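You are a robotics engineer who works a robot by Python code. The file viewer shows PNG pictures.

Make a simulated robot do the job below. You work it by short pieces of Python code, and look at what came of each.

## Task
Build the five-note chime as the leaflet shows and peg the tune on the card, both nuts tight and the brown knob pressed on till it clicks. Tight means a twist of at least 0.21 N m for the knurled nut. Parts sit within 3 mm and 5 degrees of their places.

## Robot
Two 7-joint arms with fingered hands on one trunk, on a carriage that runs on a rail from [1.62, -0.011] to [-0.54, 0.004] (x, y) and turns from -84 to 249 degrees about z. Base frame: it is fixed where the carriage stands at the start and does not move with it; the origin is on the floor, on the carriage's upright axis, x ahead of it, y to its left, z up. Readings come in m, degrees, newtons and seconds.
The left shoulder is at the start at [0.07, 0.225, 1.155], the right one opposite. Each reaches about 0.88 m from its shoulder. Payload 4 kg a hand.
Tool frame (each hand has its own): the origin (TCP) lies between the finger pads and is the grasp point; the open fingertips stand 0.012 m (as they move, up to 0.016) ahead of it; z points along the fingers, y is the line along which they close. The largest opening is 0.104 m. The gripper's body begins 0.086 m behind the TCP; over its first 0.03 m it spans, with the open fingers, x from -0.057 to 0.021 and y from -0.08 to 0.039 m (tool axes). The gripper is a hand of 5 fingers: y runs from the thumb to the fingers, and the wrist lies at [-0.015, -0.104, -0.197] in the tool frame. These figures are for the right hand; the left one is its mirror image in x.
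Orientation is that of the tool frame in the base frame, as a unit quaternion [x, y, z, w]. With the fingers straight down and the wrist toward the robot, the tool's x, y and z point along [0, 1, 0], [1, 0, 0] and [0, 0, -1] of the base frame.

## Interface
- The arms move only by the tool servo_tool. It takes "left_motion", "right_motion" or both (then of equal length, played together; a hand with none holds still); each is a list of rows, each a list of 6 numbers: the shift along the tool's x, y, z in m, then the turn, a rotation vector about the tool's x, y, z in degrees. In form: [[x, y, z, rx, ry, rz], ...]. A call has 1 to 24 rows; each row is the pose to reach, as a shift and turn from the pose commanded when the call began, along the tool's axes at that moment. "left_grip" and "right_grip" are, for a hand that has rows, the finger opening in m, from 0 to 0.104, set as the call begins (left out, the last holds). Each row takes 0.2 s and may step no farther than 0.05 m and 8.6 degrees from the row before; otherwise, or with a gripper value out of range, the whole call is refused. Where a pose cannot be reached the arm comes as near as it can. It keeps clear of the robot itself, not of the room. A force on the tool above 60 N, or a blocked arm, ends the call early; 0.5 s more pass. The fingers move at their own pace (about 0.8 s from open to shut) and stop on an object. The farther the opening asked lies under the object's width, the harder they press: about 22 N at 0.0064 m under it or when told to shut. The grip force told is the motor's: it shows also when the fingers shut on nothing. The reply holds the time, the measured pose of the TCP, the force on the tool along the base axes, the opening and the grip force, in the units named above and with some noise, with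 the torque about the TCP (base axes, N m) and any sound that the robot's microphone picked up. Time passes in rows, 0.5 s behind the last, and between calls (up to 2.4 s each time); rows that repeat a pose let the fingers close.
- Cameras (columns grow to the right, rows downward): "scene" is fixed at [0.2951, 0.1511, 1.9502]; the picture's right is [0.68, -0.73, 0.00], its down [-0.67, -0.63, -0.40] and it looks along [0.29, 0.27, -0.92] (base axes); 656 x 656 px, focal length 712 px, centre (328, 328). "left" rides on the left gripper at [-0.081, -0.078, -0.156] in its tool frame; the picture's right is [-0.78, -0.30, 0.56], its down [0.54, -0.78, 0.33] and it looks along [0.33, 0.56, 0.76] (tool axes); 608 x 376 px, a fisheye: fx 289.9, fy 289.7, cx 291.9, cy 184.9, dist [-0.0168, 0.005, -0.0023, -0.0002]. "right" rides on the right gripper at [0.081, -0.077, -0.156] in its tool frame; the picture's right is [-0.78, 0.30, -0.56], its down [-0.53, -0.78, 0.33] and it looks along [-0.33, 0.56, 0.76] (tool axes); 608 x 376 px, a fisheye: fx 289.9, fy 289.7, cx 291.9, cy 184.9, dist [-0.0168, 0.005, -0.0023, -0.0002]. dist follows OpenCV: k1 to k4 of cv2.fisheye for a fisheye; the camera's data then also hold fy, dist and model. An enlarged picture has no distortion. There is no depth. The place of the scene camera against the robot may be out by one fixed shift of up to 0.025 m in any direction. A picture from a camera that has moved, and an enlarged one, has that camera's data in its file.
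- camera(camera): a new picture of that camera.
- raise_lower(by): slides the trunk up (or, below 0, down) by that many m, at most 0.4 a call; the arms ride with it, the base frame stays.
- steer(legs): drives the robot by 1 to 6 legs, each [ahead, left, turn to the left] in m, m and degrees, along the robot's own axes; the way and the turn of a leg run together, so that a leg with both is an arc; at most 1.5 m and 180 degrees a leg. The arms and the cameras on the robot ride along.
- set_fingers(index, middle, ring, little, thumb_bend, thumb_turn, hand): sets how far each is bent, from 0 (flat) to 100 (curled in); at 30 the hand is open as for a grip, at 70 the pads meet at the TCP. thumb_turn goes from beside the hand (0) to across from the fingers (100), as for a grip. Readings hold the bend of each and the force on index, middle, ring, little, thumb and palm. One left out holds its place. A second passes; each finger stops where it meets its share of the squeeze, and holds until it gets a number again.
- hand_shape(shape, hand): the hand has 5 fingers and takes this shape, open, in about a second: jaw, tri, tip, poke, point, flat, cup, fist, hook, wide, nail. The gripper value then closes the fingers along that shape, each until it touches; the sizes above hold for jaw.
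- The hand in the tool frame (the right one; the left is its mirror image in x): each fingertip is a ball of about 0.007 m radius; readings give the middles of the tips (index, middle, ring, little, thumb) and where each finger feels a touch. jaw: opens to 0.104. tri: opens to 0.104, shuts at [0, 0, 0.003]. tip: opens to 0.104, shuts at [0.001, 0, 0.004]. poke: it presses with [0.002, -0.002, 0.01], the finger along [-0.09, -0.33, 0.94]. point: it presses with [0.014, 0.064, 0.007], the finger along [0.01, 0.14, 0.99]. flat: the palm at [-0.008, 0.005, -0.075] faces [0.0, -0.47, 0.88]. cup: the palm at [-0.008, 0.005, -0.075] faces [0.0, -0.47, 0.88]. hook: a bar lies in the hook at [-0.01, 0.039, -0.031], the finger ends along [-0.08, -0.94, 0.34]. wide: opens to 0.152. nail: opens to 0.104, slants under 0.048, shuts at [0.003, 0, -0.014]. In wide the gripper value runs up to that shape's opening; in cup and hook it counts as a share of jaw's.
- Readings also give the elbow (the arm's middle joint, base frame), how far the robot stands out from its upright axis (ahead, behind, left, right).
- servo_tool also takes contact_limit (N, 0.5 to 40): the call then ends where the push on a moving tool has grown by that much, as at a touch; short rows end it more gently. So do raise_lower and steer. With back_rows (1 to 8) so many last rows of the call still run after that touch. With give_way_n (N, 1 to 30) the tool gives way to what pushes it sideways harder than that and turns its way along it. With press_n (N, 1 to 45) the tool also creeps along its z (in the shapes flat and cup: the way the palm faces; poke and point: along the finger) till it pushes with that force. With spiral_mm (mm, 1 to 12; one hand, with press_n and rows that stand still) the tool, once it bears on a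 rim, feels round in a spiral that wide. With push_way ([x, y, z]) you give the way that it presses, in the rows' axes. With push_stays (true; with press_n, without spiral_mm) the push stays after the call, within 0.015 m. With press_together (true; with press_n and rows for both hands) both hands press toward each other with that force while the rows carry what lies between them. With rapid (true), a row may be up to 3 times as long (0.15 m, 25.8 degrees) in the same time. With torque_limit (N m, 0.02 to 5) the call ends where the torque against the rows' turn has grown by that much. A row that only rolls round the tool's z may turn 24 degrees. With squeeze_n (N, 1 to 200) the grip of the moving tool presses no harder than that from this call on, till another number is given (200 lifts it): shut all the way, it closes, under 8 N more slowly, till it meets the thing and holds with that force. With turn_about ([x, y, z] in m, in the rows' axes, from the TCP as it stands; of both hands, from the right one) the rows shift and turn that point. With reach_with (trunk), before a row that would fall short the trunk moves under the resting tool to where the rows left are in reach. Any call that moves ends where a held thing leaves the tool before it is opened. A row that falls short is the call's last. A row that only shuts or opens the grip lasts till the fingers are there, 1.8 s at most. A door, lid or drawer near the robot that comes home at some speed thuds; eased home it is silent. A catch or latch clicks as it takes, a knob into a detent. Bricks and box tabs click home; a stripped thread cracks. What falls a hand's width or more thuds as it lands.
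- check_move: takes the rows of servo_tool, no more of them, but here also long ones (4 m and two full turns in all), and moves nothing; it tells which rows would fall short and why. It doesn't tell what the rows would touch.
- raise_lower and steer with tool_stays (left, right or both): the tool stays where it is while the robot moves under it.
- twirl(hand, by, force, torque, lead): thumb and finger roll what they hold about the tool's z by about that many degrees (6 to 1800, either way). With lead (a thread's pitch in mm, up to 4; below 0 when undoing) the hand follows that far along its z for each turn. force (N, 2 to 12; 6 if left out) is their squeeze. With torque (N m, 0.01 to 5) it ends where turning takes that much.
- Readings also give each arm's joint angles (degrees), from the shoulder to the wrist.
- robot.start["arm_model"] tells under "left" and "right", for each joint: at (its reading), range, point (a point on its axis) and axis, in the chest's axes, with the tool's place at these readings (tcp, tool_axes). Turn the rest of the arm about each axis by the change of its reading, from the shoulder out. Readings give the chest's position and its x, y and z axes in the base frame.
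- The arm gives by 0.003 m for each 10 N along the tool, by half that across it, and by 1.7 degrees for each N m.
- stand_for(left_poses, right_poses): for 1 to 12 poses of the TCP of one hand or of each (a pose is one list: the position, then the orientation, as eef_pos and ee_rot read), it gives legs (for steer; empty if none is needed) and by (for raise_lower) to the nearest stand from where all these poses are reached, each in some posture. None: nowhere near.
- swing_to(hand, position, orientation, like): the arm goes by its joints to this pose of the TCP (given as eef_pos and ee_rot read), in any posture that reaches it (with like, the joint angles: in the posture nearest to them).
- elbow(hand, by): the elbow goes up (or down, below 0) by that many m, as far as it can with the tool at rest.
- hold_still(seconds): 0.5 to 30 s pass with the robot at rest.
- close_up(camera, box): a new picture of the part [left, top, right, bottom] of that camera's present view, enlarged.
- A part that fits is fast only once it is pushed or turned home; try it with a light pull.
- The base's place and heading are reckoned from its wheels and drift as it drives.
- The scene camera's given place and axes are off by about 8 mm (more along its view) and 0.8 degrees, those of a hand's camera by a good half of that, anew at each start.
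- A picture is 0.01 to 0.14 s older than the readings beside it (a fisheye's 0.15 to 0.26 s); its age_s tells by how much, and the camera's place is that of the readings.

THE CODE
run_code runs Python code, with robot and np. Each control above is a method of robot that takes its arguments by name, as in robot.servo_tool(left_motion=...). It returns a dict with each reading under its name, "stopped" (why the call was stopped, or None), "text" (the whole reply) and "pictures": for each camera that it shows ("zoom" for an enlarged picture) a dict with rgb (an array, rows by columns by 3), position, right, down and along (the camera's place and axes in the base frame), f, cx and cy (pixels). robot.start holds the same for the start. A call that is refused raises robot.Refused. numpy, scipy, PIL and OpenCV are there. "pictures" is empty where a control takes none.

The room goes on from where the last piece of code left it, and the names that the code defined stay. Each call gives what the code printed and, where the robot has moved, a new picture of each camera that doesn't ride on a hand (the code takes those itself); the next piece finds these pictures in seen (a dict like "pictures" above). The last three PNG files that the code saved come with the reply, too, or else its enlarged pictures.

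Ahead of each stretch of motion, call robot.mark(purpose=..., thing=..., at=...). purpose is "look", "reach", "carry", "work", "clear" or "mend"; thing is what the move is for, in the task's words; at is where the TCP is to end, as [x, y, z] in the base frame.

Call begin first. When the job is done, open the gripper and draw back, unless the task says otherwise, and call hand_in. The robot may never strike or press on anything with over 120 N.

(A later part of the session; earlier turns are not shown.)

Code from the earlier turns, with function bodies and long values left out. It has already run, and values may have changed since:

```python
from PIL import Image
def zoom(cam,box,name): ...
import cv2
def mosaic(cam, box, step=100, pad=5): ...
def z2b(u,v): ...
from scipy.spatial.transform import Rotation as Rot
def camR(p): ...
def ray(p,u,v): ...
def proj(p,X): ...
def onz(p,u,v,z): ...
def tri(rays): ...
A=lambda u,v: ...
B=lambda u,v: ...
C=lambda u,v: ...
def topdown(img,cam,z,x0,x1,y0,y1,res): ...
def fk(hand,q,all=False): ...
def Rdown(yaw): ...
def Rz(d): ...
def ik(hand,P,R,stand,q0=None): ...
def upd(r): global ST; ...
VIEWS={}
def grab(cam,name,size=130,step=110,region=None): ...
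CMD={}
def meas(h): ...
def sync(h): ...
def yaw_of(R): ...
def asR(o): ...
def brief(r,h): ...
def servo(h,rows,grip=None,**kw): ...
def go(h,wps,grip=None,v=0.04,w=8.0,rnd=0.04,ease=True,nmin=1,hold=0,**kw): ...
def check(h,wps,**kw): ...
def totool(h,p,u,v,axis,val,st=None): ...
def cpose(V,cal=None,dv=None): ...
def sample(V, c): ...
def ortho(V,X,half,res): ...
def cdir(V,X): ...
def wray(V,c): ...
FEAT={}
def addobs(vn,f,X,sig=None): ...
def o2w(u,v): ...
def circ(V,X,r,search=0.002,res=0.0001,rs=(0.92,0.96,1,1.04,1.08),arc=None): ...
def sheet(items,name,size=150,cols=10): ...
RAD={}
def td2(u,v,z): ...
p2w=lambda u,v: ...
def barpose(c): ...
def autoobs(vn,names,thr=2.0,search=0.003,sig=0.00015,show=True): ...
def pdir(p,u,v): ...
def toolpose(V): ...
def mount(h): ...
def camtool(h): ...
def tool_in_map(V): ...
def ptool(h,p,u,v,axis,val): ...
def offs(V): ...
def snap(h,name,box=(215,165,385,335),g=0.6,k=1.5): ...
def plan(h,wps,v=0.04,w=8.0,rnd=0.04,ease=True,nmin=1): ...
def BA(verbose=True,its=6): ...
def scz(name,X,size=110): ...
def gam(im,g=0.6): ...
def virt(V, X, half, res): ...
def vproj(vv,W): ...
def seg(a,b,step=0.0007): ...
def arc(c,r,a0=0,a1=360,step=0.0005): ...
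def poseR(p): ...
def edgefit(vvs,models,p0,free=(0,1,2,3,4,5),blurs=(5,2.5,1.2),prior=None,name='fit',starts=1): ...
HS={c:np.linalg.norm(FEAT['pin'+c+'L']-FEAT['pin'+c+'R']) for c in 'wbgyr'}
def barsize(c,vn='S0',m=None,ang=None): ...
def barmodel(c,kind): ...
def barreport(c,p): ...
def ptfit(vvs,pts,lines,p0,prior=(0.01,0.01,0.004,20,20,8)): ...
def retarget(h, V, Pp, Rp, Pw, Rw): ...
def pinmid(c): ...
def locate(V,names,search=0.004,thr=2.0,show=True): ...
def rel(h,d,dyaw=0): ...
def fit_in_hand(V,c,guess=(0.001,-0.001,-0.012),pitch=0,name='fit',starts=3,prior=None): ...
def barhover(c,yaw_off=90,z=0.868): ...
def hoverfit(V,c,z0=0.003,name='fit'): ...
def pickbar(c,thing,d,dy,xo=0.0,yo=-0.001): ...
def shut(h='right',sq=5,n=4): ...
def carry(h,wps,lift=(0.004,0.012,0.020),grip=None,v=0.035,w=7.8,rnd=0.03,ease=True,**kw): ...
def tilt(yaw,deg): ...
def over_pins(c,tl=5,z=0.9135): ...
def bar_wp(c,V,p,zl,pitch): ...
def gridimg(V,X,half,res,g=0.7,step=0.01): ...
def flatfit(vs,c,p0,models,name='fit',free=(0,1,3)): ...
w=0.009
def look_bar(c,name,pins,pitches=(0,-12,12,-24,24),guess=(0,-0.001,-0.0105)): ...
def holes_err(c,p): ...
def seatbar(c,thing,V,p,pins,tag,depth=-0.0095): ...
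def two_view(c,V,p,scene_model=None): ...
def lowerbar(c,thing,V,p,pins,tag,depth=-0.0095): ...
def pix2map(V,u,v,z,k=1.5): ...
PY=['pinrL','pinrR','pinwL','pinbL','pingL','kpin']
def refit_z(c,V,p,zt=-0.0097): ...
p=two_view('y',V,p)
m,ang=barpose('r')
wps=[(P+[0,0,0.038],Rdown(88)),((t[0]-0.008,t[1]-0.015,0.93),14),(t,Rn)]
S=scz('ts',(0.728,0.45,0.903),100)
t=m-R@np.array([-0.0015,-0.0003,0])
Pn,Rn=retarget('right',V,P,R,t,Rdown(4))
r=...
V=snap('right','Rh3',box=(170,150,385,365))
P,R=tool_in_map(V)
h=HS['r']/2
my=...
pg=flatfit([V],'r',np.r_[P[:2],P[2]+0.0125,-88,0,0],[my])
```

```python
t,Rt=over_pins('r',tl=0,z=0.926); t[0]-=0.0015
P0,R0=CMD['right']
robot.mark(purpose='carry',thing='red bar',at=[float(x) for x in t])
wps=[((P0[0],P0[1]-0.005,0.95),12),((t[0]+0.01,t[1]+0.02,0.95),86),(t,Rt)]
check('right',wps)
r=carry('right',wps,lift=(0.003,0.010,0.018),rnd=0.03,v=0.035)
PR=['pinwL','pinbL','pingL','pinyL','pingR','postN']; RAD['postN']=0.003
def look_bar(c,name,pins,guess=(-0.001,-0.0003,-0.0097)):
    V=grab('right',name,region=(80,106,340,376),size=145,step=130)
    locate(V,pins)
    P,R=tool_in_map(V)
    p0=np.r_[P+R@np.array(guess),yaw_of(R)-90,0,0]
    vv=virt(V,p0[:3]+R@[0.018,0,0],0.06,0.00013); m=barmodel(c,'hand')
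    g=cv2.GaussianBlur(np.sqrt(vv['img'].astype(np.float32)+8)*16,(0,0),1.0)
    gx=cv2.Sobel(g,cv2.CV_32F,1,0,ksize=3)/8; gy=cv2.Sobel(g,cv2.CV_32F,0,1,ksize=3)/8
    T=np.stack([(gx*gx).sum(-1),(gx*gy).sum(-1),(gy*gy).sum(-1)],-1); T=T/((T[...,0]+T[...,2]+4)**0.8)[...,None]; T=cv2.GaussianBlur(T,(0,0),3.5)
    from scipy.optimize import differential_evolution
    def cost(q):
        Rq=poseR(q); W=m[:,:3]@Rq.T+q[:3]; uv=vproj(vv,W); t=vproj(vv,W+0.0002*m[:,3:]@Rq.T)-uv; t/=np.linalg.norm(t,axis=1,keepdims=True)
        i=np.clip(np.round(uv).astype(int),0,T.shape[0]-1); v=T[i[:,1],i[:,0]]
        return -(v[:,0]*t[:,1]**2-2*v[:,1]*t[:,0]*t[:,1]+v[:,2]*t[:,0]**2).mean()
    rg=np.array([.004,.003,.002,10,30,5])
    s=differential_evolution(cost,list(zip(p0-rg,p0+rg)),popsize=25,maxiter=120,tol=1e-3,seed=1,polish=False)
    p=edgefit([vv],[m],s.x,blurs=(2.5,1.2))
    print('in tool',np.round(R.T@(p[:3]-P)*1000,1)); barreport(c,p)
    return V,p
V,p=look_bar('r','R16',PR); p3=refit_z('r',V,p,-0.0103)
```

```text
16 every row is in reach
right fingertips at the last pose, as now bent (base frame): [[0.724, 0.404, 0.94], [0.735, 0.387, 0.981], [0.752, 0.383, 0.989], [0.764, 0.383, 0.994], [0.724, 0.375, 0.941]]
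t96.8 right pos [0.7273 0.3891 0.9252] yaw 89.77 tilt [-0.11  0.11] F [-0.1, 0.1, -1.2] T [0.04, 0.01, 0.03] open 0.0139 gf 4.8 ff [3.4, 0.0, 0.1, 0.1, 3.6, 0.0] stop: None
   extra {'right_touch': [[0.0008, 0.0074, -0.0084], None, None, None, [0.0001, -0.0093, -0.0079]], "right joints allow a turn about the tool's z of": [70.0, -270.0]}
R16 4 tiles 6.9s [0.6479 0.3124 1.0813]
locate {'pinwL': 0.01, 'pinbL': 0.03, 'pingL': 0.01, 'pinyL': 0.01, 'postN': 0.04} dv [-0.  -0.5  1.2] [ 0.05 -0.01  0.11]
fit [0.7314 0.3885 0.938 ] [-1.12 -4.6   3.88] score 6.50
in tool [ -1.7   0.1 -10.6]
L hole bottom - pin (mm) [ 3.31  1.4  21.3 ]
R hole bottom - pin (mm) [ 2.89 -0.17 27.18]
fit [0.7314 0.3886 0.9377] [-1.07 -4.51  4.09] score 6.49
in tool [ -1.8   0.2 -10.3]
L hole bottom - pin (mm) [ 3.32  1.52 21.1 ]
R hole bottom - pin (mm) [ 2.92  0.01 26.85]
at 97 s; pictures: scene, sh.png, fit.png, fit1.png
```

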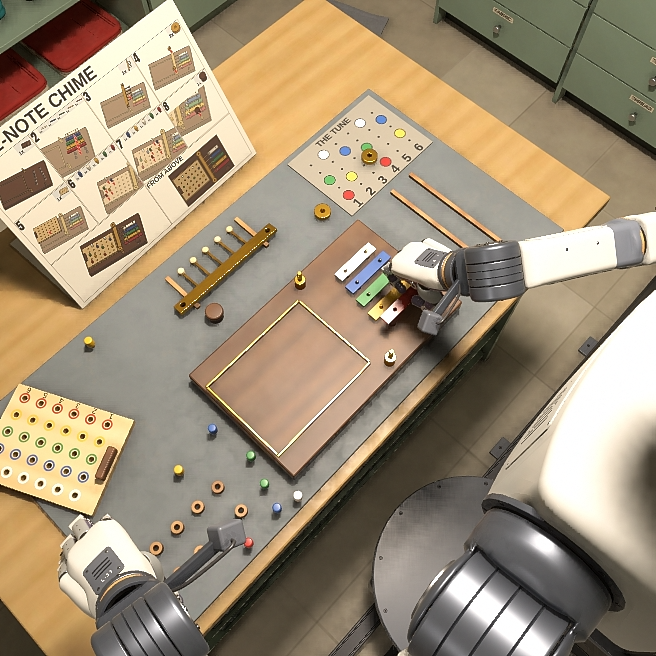

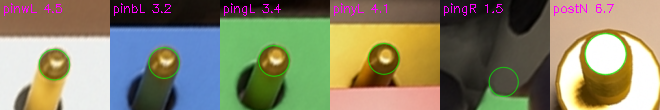

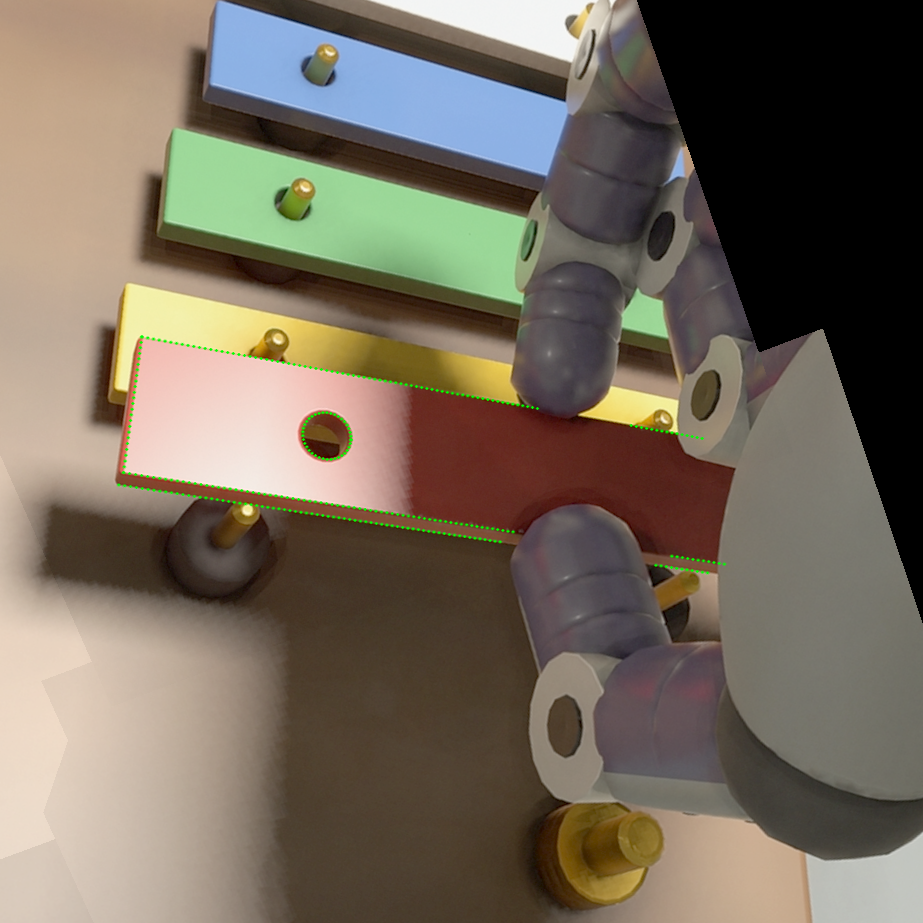

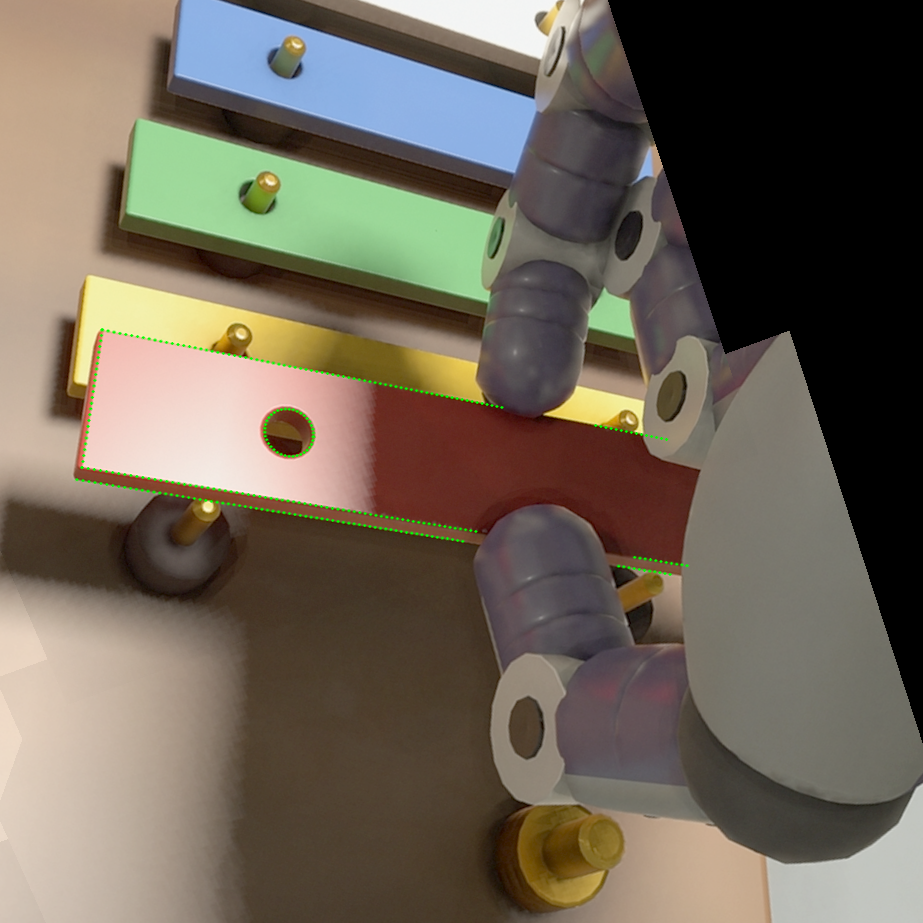

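```python
q=p3.copy(); q[0]-=0.0005
w_=bar_wp('r',V,q,0.003,0)
robot.mark(purpose='carry',thing='red bar',at=[float(x) for x in w_[0]])
go('right',[w_],v=0.009,w=7)
V,p=look_bar('r','R17',PR); p2=two_view('r',V,p); p3=refit_z('r',V,p,-0.0103)
```

```text
t98.4 right pos [0.7245 0.3888 0.905 ] yaw 90.92 tilt [-0.15  4.81] F [-0.2, -0.6, -0.5] T [0.02, 0.03, 0.01] open 0.0139 gf 5.1 ff [3.5, 0.1, 0.0, 0.0, 3.6, 0.0] stop: None
   extra {'right_touch': [[0.0, 0.0078, -0.0089], None, None, None, [0.0002, -0.0098, -0.0087]], "right joints allow a turn about the tool's z of": [80.0, -280.0]}
R17 4 tiles 6.9s [0.6574 0.3105 1.0673]
locate {'pinwL': 0.04, 'pinbL': 0.04, 'pingL': 0.04, 'pinyL': 0.02, 'postN': 0.05} dv [ 1.7 -1.  -0.2] [-0.   -0.03  0.12]
fit [0.7289 0.3873 0.9168] [-0.12 -0.32  3.54] score 7.55
in tool [ -1.6  -0.2 -11.1]
L hole bottom - pin (mm) [ 0.36 -0.44  2.83]
R hole bottom - pin (mm) [ 0.19 -0.73  3.24]
fit [0.728  0.3865 0.9185] [-0.35 -0.86  2.2 ] score 7.58
in tool [ -0.6  -0.9 -12.7]
L hole bottom - pin (mm) [-0.46 -1.17  4.18]
R hole bottom - pin (mm) [-0.64 -1.76  5.28]
fit [0.7289 0.3876 0.916 ] [0.25 0.48 3.7 ] score 7.51
in tool [ -1.7   0.2 -10.3]
L hole bottom - pin (mm) [ 0.32 -0.3   2.55]
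R hole bottom - pin (mm) [ 0.14 -0.13  1.93]
at 98 s; pictures: scene, sh.png, fit.png, fit1.png
```

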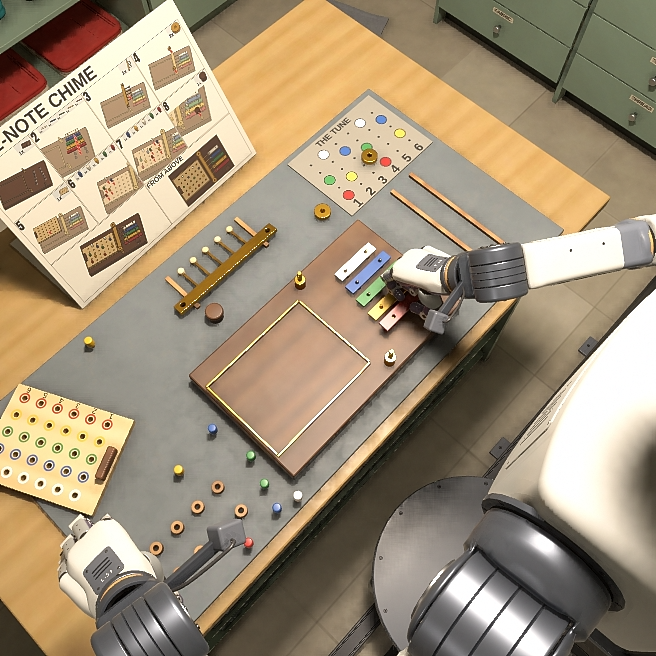

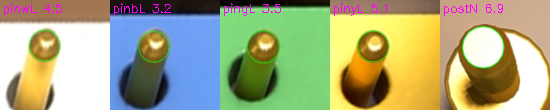

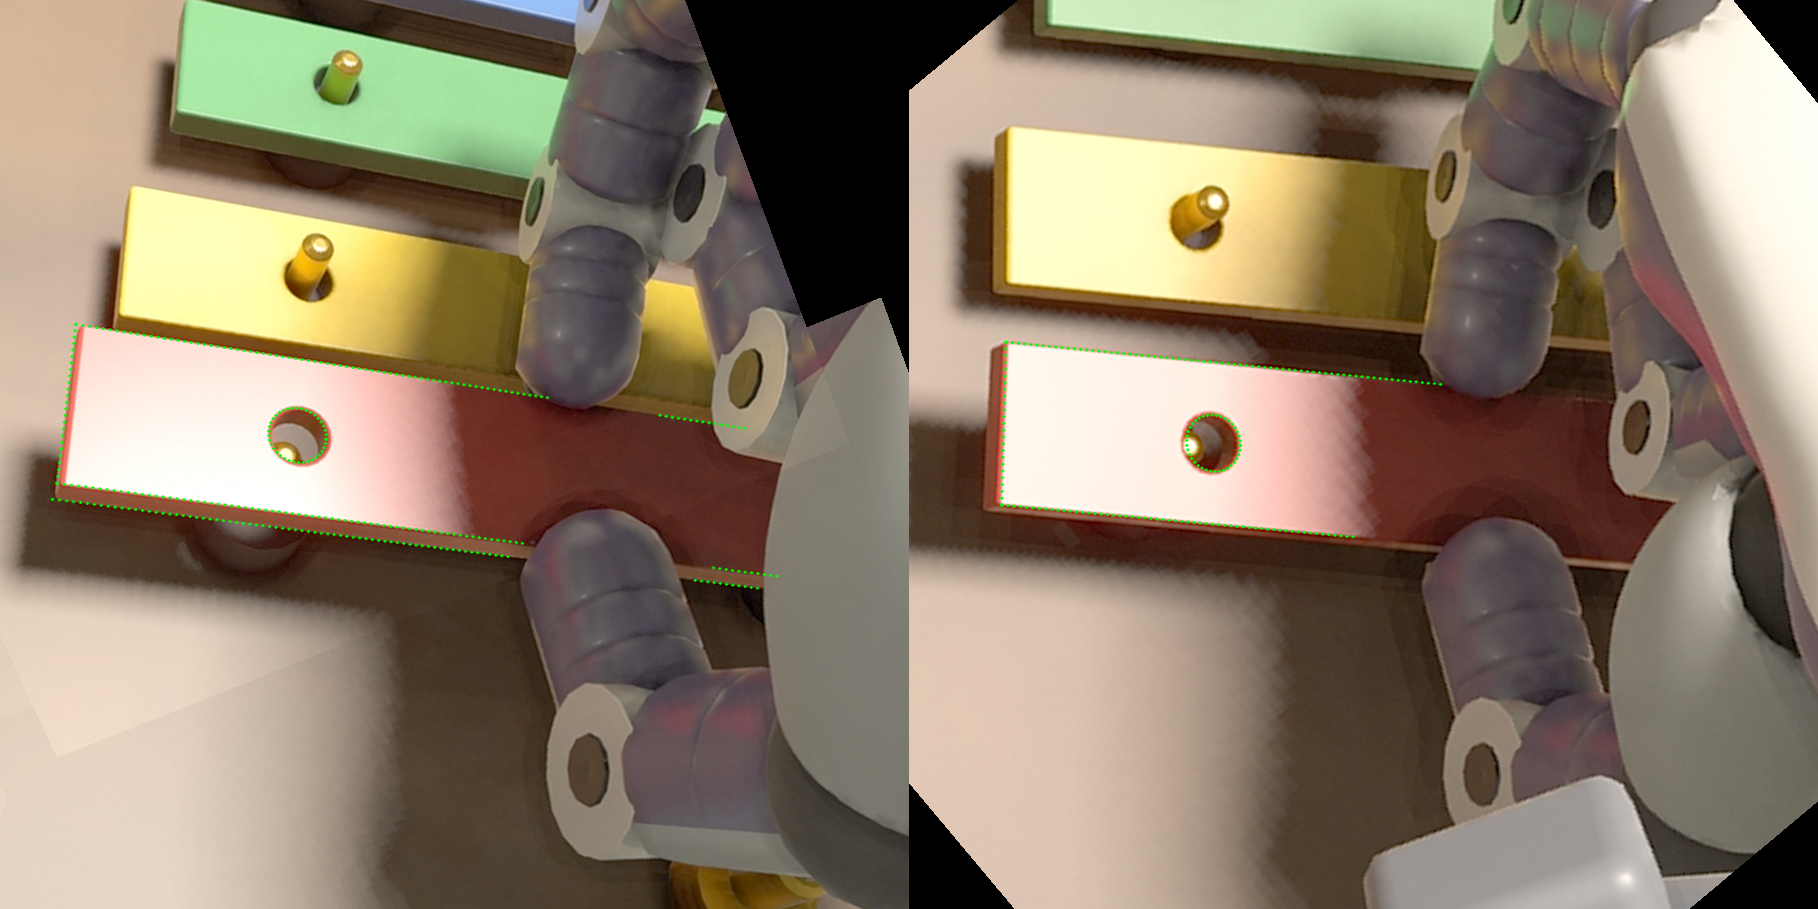

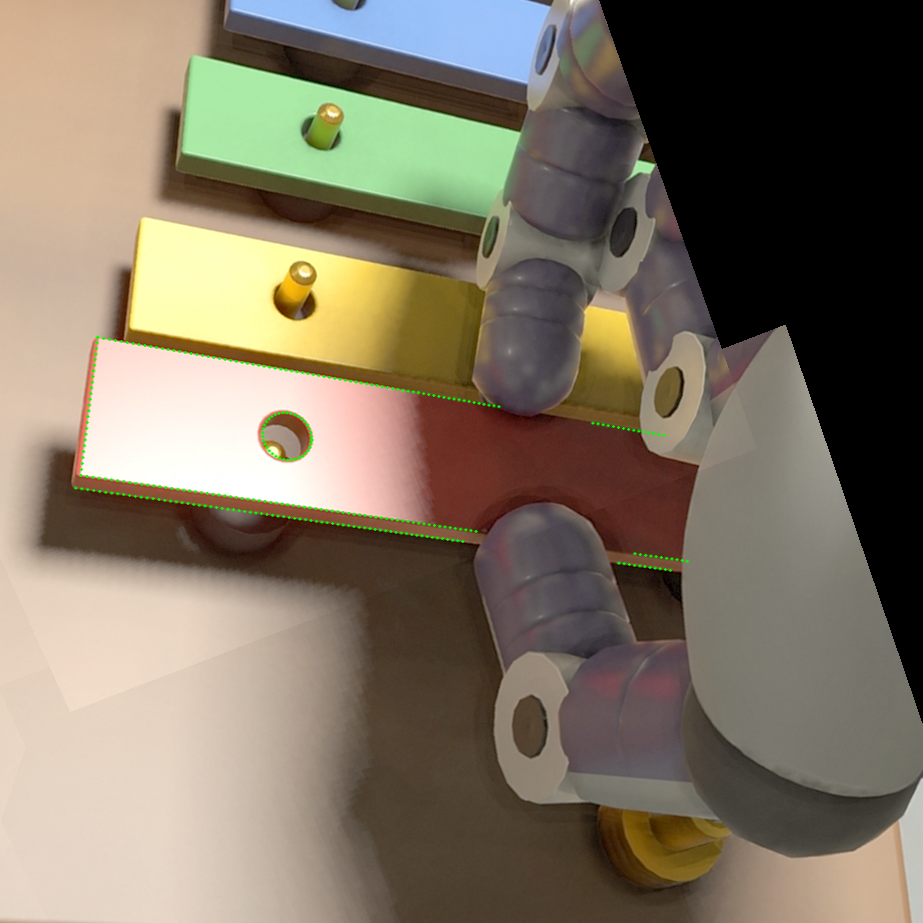

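```python
pa=(2*p+p2+p3)/4
V,p=lowerbar('r','red bar',V,pa,PR,'R18',depth=-0.0095)
```

```text
t99.7 right pos [0.7246 0.3894 0.8942] yaw 91.49 tilt [-0.18  4.81] F [1.8, -0.5, 1.6] T [0.05, 0.0, -0.03] open 0.014 gf 4.8 ff [6.3, 0.0, 0.0, 0.0, 4.6, 0.0] stop: None
   extra {'right_touch': [[-0.0003, 0.011, -0.0092], None, None, None, [-0.0007, -0.0101, -0.0087]], "right joints allow a turn about the tool's z of": [80.0, -280.0]}
R18 4 tiles 7.2s [0.6588 0.3102 1.0549]
locate {'pinwL': 0.04, 'pinbL': 0.03, 'pingL': 0.02, 'pinyL': 0.02, 'postN': 0.04} dv [ 0.4 -0.6 -0.2] [-0.01 -0.01  0.13]
fit [0.7275 0.3877 0.9056] [-0.31 -3.88  3.32] score 6.68
in tool [ -0.8  -0.7 -12.2]
L hole bottom - pin (mm) [ -0.68   0.07 -10.65]
R hole bottom - pin (mm) [-1.02 -0.47 -5.69]
fit [0.7276 0.388  0.9048] [ 0.27 -2.47  2.66] score 6.94
in tool [ -0.9  -0.4 -11.4]
L hole bottom - pin (mm) [ -0.8   -0.06 -10.49]
R hole bottom - pin (mm) [-1.03  0.14 -7.33]
at 100 s; pictures: scene, sh.png, fit.png
```

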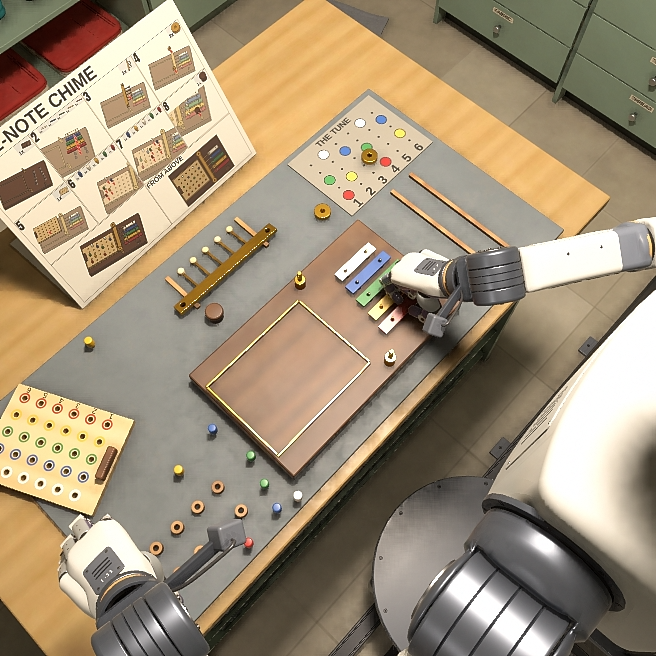

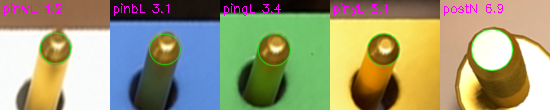

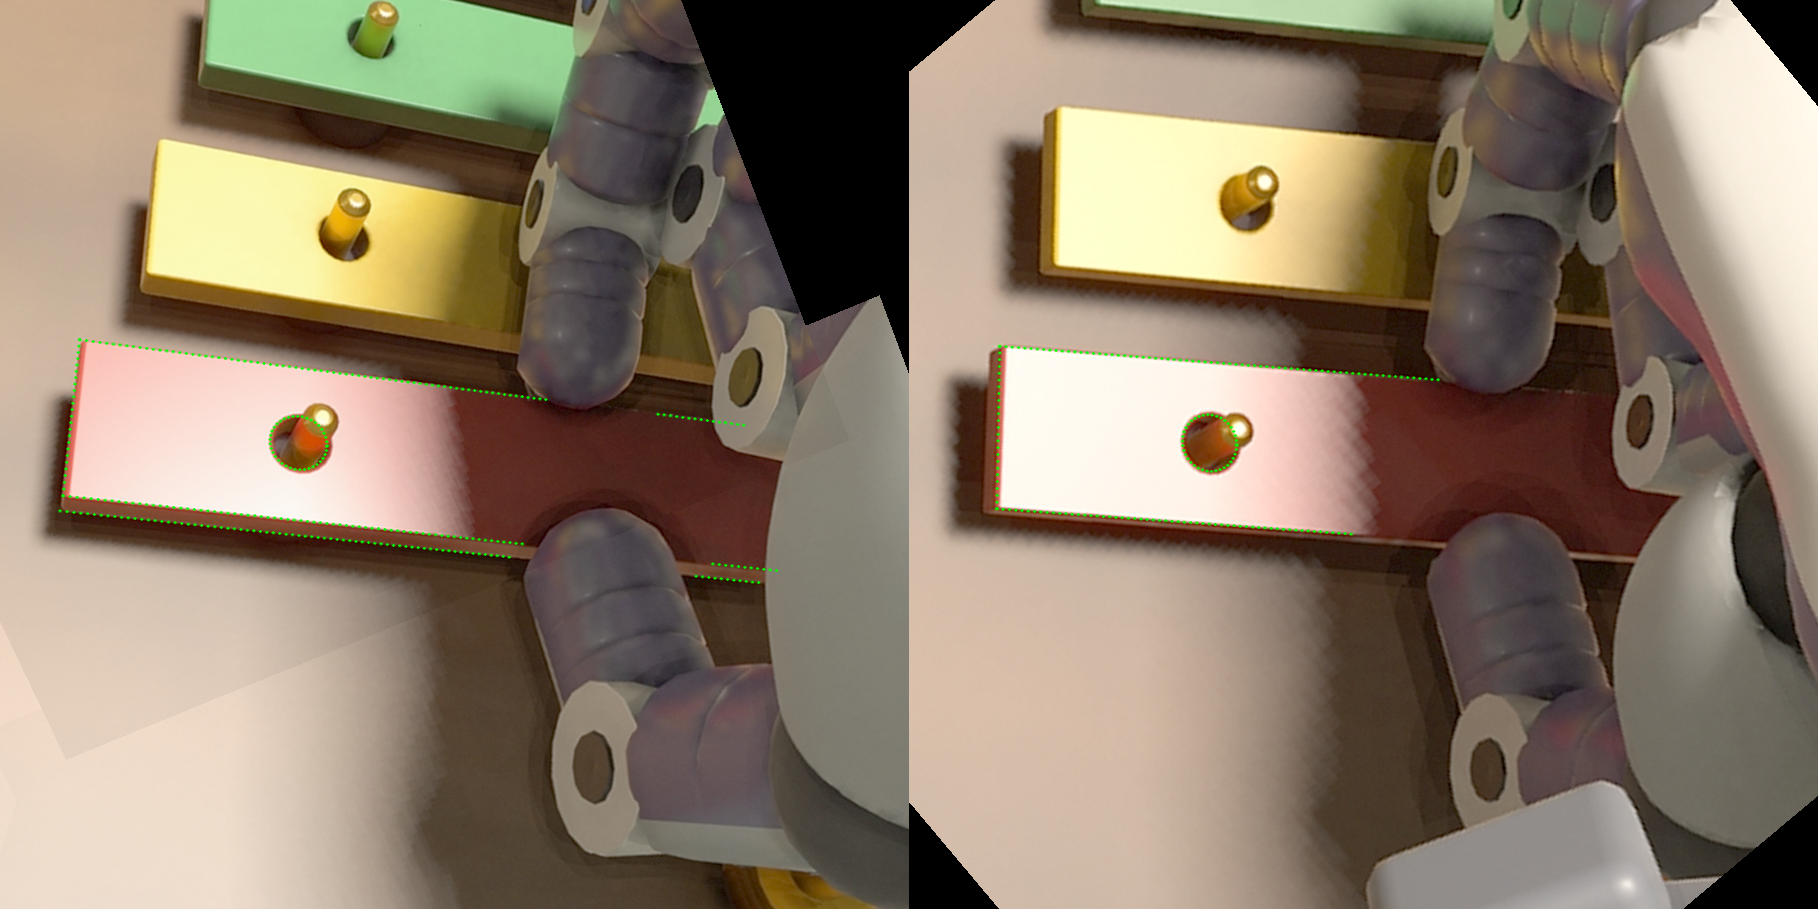

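```python
a=virt(VIEWS['R2'],(0.65,0.68,0.872),0.055,0.00012)['img']; b=virt(VIEWS['S1'],(0.52,0.68,0.872),0.055,0.00012)['img']
Image.fromarray(gam(np.hstack([a,b]),0.8)).save('o1.png')
a=virt(VIEWS['Rh'],(0.66,0.68,0.872),0.055,0.00012)['img']; b=virt(VIEWS['L1'],(0.52,0.68,0.872),0.055,0.00012)['img']
Image.fromarray(gam(np.hstack([a,b]),0.8)).save('o2.png')
Image.fromarray(np.vstack([gridimg(VIEWS[v],(0.583,0.675,0.8775),(0.125,0.06),0.00016) for v in('S0','R1')])).save('o3.png')
```

```text
at 100 s; pictures: o1.png, o2.png, o3.png
```

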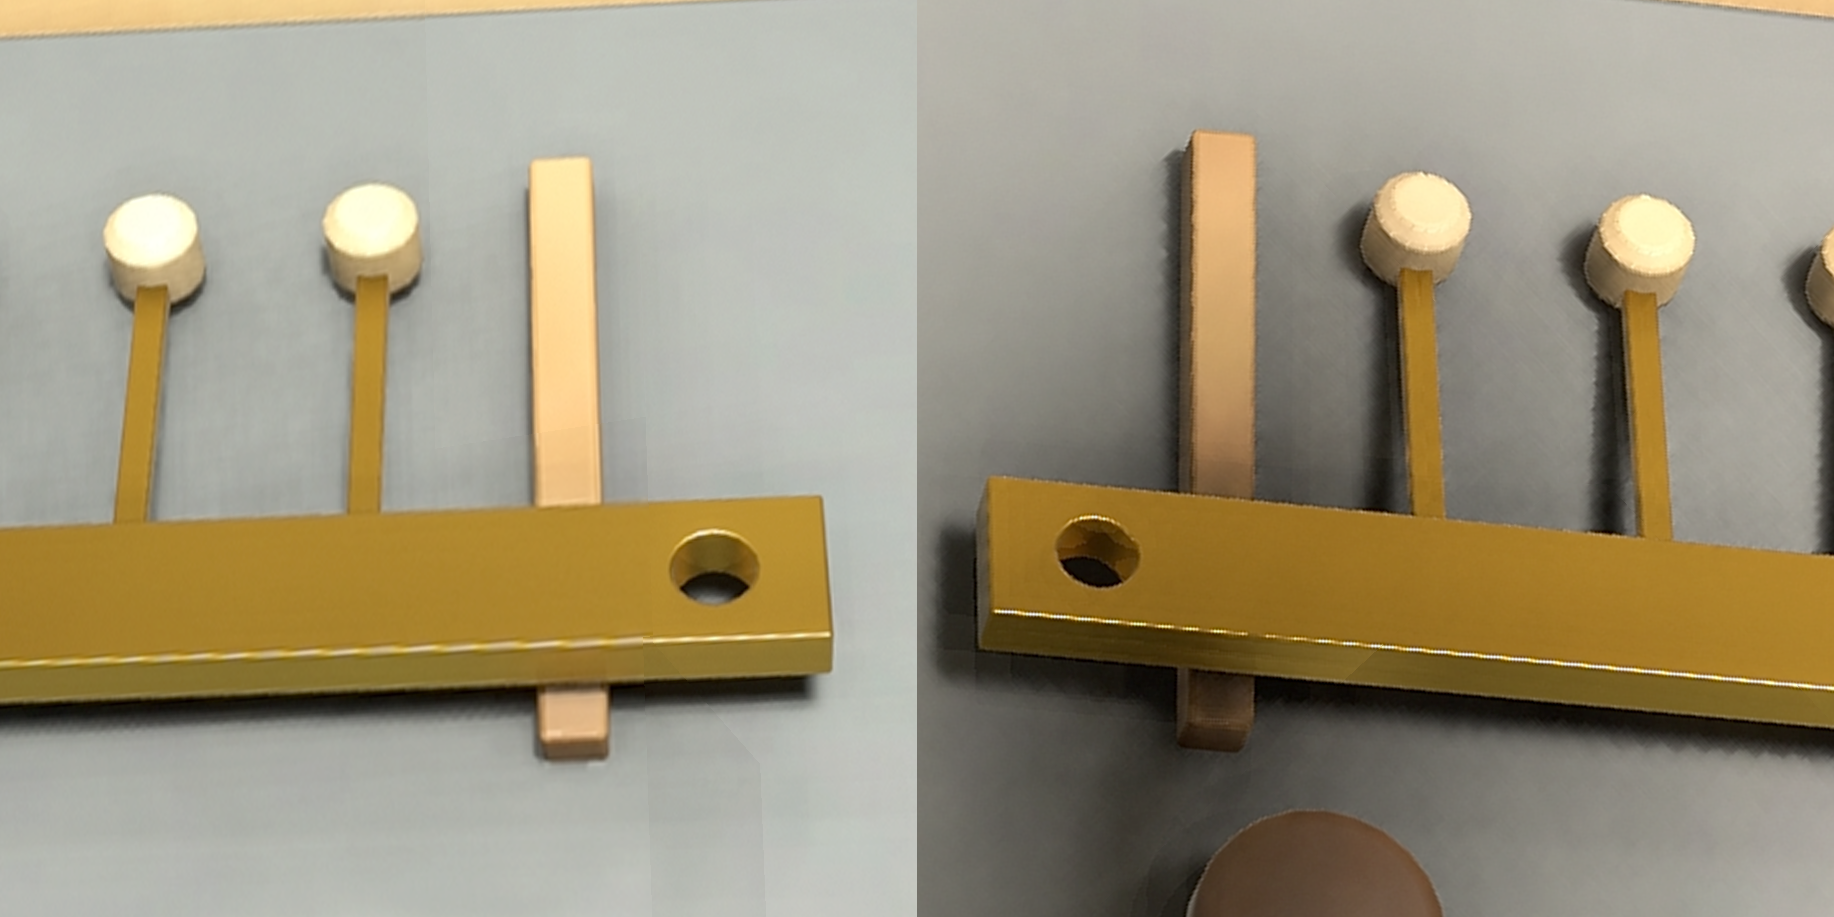

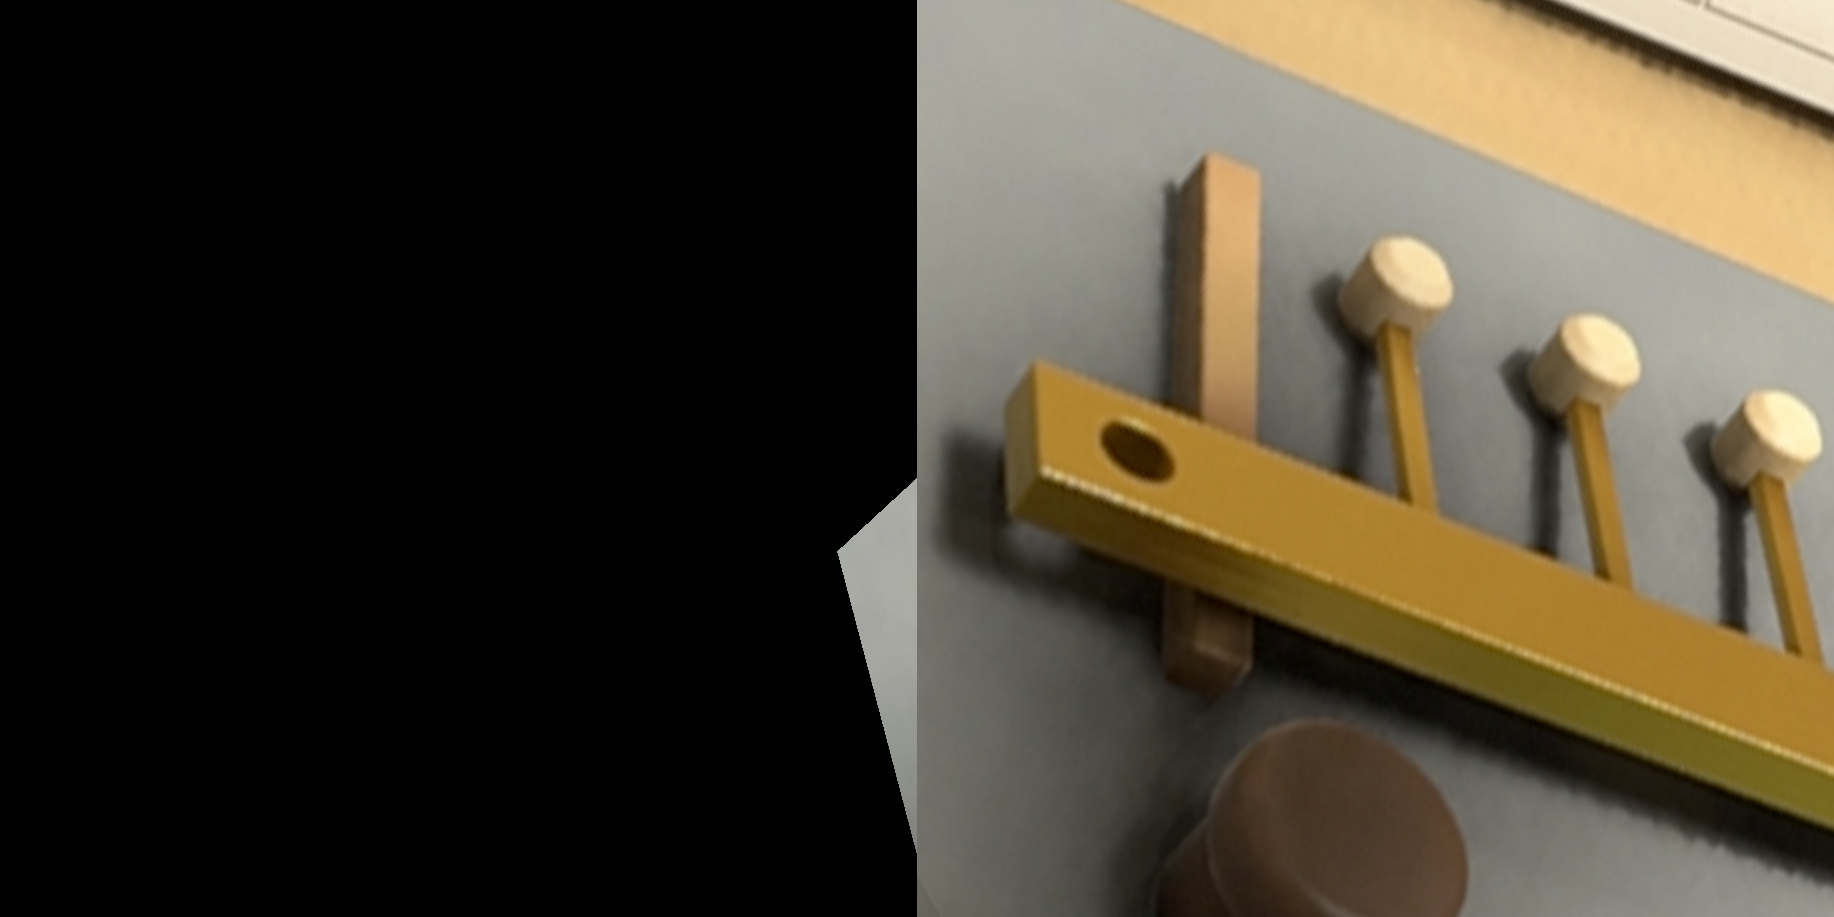

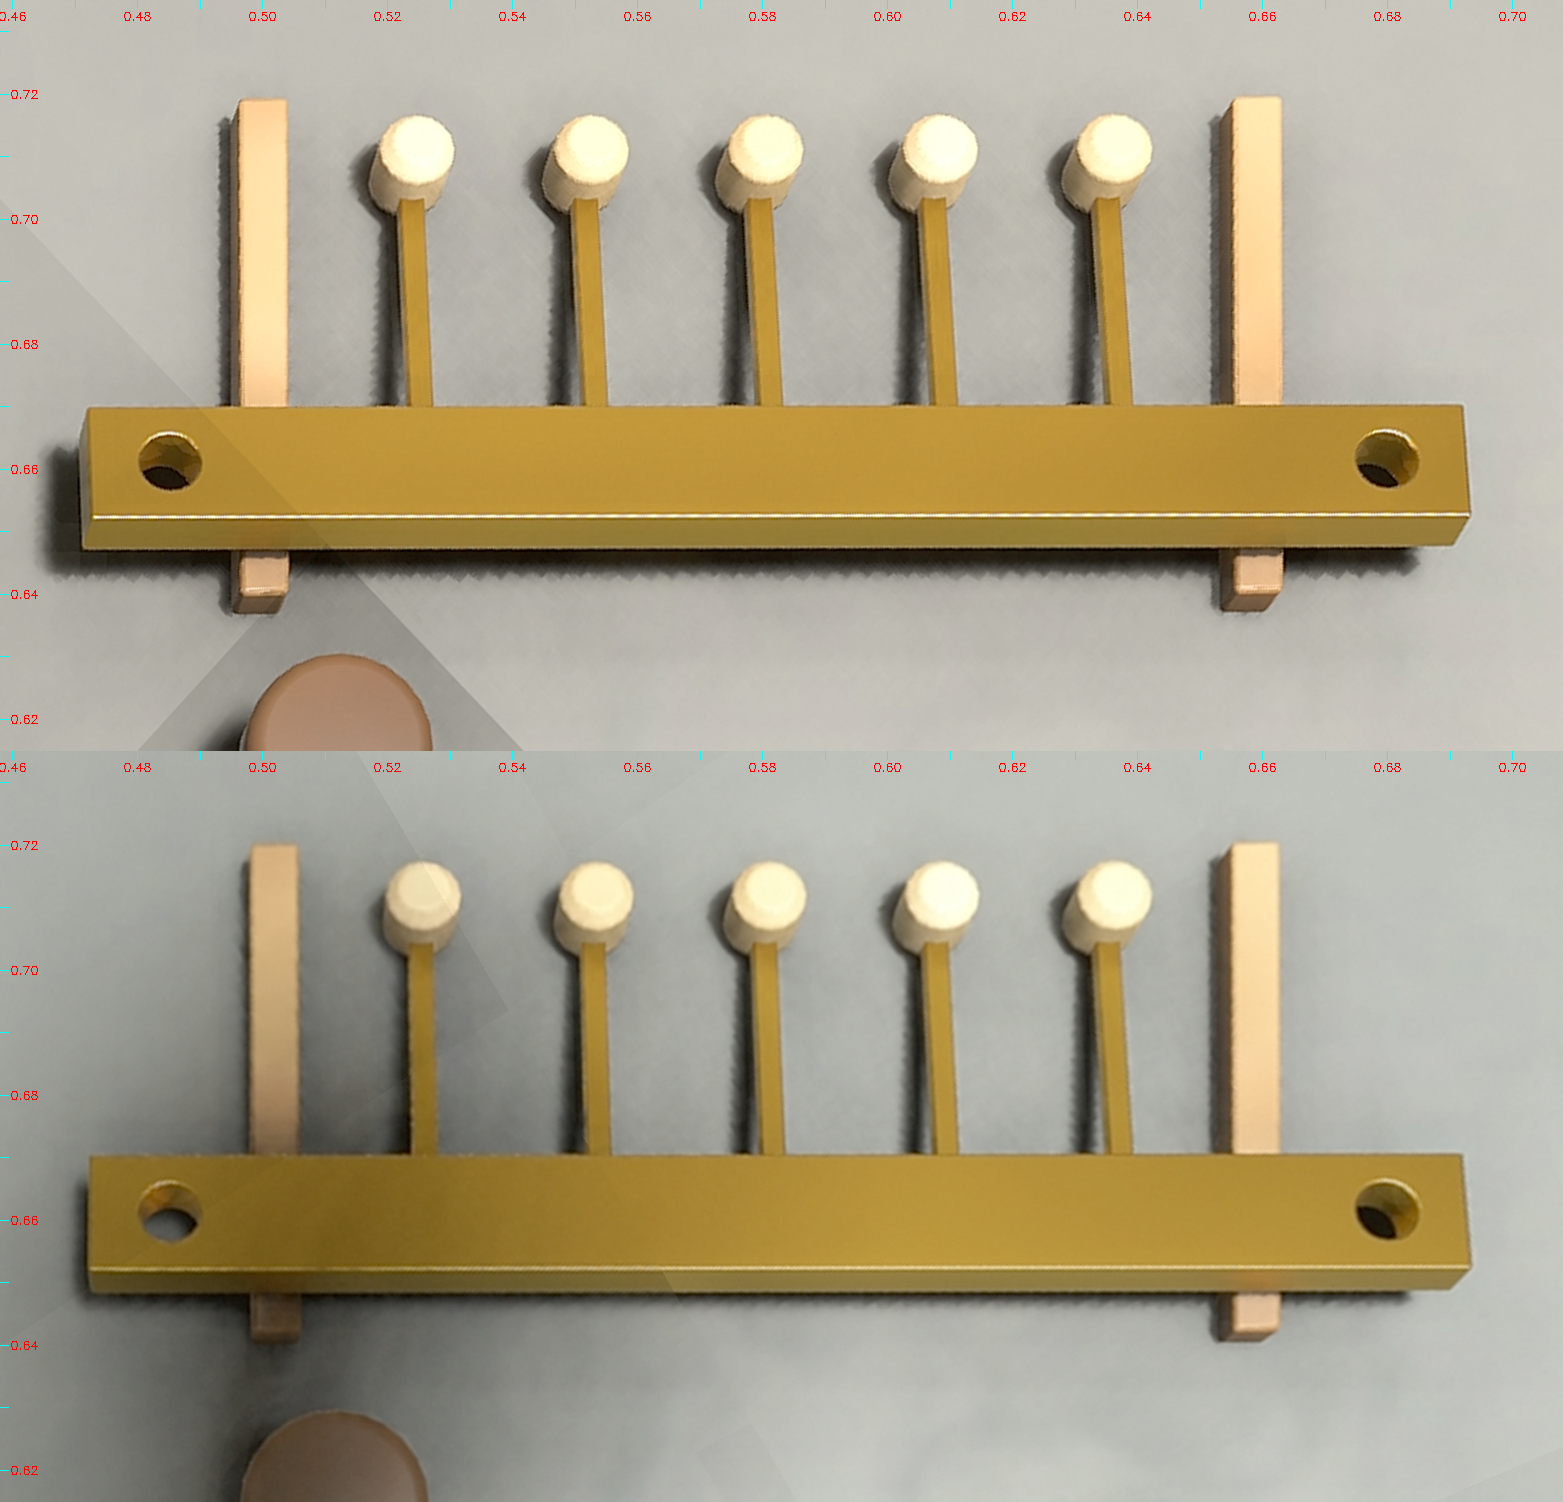

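```python
def oray(vn,X0,half,res,u,v):
    hx,hy=(half,half) if np.isscalar(half) else half
    X=np.array([X0[0]+(u-round(hx/res))*res,X0[1]-(v-round(hy/res))*res,X0[2]]); return wray(VIEWS[vn],cdir(VIEWS[vn],X))
def vray(vv,u,v):
    d=vv['M']@np.array([(u-vv['n'])/vv['f'],(v-vv['n'])/vv['f'],1]); return vv['P'],d/np.linalg.norm(d)
O=lambda vn,u,v:oray(vn,(0.583,0.675,0.8775),(0.125,0.06),0.00016,u,v%751)
v2=virt(VIEWS['R2'],(0.65,0.68,0.872),0.055,0.00012); vl=virt(VIEWS['L1'],(0.52,0.68,0.872),0.055,0.00012)
Gv=lambda vn,u,v:wray(VIEWS[vn],pdir(VIEWS[vn]['tiles'][0],u/1.5,v/1.5))
T={'FR':[O('S0',1463,405),O('R1',1463,1154),vray(v2,821,496),Gv('Gh',706,864)],
'NR':[O('S0',1469,514),O('R1',1470,1267),vray(v2,830,633),Gv('Gh',651,887)],
'NRb':[O('S0',1453,545),O('R1',1451,1289),vray(v2,831,672),Gv('Gh',619,881)],
'FL':[O('S0',88,408),O('R1',91,1156),vray(vl,120,362)],
'NL':[O('S0',92,517),O('R1',89,1268),vray(vl,124,468)],
'NLb':[O('S0',83,549),O('R1',91,1291),vray(vl,93,514)],
'head5':[O('S0',1114,150),O('R1',1114,896),vray(v2,370,218)],
'head1':[O('S0',417,151),O('R1',424,897),vray(vl,493,274)],
'junc5':[O('S0',1106,198),O('R1',1107,943),vray(v2,372,277)],
'junc1':[O('S0',412,198),O('R1',420,943),vray(vl,479,326)],
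'stickFR':[O('S0',1281,97),O('R1',1278,843),vray(v2,590,158)]}
TT={}
for k,v in T.items():
    TT[k],e=tri(v); print(k,TT[k],np.round(np.array(e)*1000,2))
d=TT['FR']-TT['NR']; print('roll',np.degrees(np.arctan2(d[2],d[1])),np.linalg.norm(d),np.linalg.norm(TT['NR']-TT['NRb']),np.linalg.norm(TT['NR']-TT['NL']))
```

```text
FR [0.6927 0.671  0.8759] [0.03 0.14 0.03 0.16]
NR [0.6925 0.652  0.8792] [0.07 0.08 0.13 0.06]
NRb [0.6927 0.6506 0.8718] [0.04 0.11 0.08 0.18]
FL [0.4726 0.6708 0.8755] [0.09 0.14 0.17]
NL [0.4724 0.6518 0.8788] [0.18 0.11 0.06]
NLb [0.4723 0.6502 0.8717] [0.21 0.13 0.08]
head5 [0.6387 0.715  0.8706] [0.25 0.14 0.4 ]
head1 [0.5264 0.715  0.87  ] [0.1  0.04 0.13]
junc5 [0.6386 0.7089 0.8669] [0.12 0.14 0.08]
junc1 [0.5262 0.7089 0.8667] [0.21 0.19 0.11]
stickFR [0.6666 0.725  0.8675] [0.03 0.05 0.03]
roll -9.860688225646264 0.019312030769934704 0.007486853885311571 0.22006038368599867
at 100 s; pictures: none, as the robot has not moved
```

```python
def rows_from(h,pre,wps,**kw):
    # pre: world-frame lifts, then a planned path
    P0,R0=CMD[h]; up=np.array([0,0,1.])
    pr=[np.r_[R0.T@(up*z),0,0,0] for z in pre]
    if pr: CMD[h]=(P0+up*pre[-1],R0)
    rows,_=plan(h,wps,**kw); CMD[h]=(P0,R0)
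    return pr+[r_+(pr[-1] if pr else 0) for r_ in rows]
def servo2(L,Rr,lg=None,rg=None,**kw):
    n=max(len(L),len(Rr)); assert n<=24,n
    L=list(L)+[L[-1]]*(n-len(L)); Rr=list(Rr)+[Rr[-1]]*(n-len(Rr))
    a=dict(left_motion=[[float(x) for x in r_] for r_ in L],right_motion=[[float(x) for x in r_] for r_ in Rr])
    if lg is not None: a['left_grip']=float(lg)
    if rg is not None: a['right_grip']=float(rg)
    r=upd(robot.servo_tool(**a,**kw))
    for h,rows in(('left',L),('right',Rr)):
        P0,R0=CMD[h]; e=np.array(rows[-1],float)
        if r['stopped']: sync(h)
        else: CMD[h]=(P0+R0@e[:3],R0@Rot.from_rotvec(e[3:],degrees=True).as_matrix())
        brief(r,h)
    return r
sync('left')
P,R=CMD['right']
Rr=rows_from('right',(0,0.001,0.007),[(P+[0,0,0.04],Rdown(92)),((0.915,0.635,0.96),125)],v=0.04,w=7.8,rnd=0.025)
Lr=rows_from('left',(),[((0.46,0.56,1.0),Rdown(80))],v=0.04,nmin=len(Rr))
print(robot.check_move(left_motion=[list(map(float,x)) for x in Lr])['text']); print(robot.check_move(right_motion=[list(map(float,x)) for x in Rr])['text'])
robot.mark(purpose='reach',thing='hammer rail',at=[0.46,0.56,1.0])
r=servo2(Lr,Rr,lg=0.034,rg=0.025)
print(r['left_bend'],r['left_fingertips'])
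vL=grab('left','L2',region=(180,0,608,376),size=150,step=135)
Image.fromarray(vL['full']['rgb']).resize((1216,752),Image.LANCZOS).save('l.png')
S=scz('ts',(0.728,0.45,0.903),110)
Image.fromarray(gam(ortho(S,(0.728,0.44,0.9026),(0.075,0.075),0.0002)[0])).save('o1.png')
```

```text
every row is in reach
left fingertips at the last pose, as now bent (base frame): [[0.477, 0.617, 0.998], [0.46, 0.621, 0.997], [0.444, 0.625, 1.001], [0.428, 0.625, 1.02], [0.451, 0.503, 0.999]]
every row is in reach
right fingertips at the last pose, as now bent (base frame): [[0.906, 0.644, 0.973], [0.924, 0.637, 1.016], [0.94, 0.645, 1.023], [0.95, 0.651, 1.028], [0.922, 0.621, 0.974]]
t103.3 left pos [0.4604 0.5603 1.0016] yaw 80.02 tilt [-0.11  0.01] F [0.1, -0.7, 0.6] T [0.01, 0.01, 0.01] open 0.033 gf 0.1 ff [0.1, 0.0, 0.0, 0.0, 0.0, 0.0] stop: None
   extra {"left joints allow a turn about the tool's z of": [200.0, -70.0], "right joints allow a turn about the tool's z of": [170.0, -70.0]}
t103.3 right pos [0.9153 0.6326 0.9589] yaw 124.66 tilt [-0.21  0.29] F [-0.5, 0.1, -0.5] T [-0.01, -0.01, -0.04] open 0.0249 gf 0.1 ff [0.0, 0.0, 0.0, 0.0, 0.1, 0.0] stop: None
   extra {"left joints allow a turn about the tool's z of": [200.0, -70.0], "right joints allow a turn about the tool's z of": [170.0, -70.0]}
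[57.0, 57.0, 57.0, 57.0, 57.0, 100.0] [[-0.006, 0.0242, 0.0047], [0.0113, 0.0237, 0.0037], [0.0276, 0.0249, 0.0005], [0.0422, 0.0276, -0.0119], [-0.0004, -0.025, 0.0035]]
L2 12 tiles 20.6s [0.5275 0.4693 1.1553]
at 103 s; pictures: scene, l.png, o1.png
```

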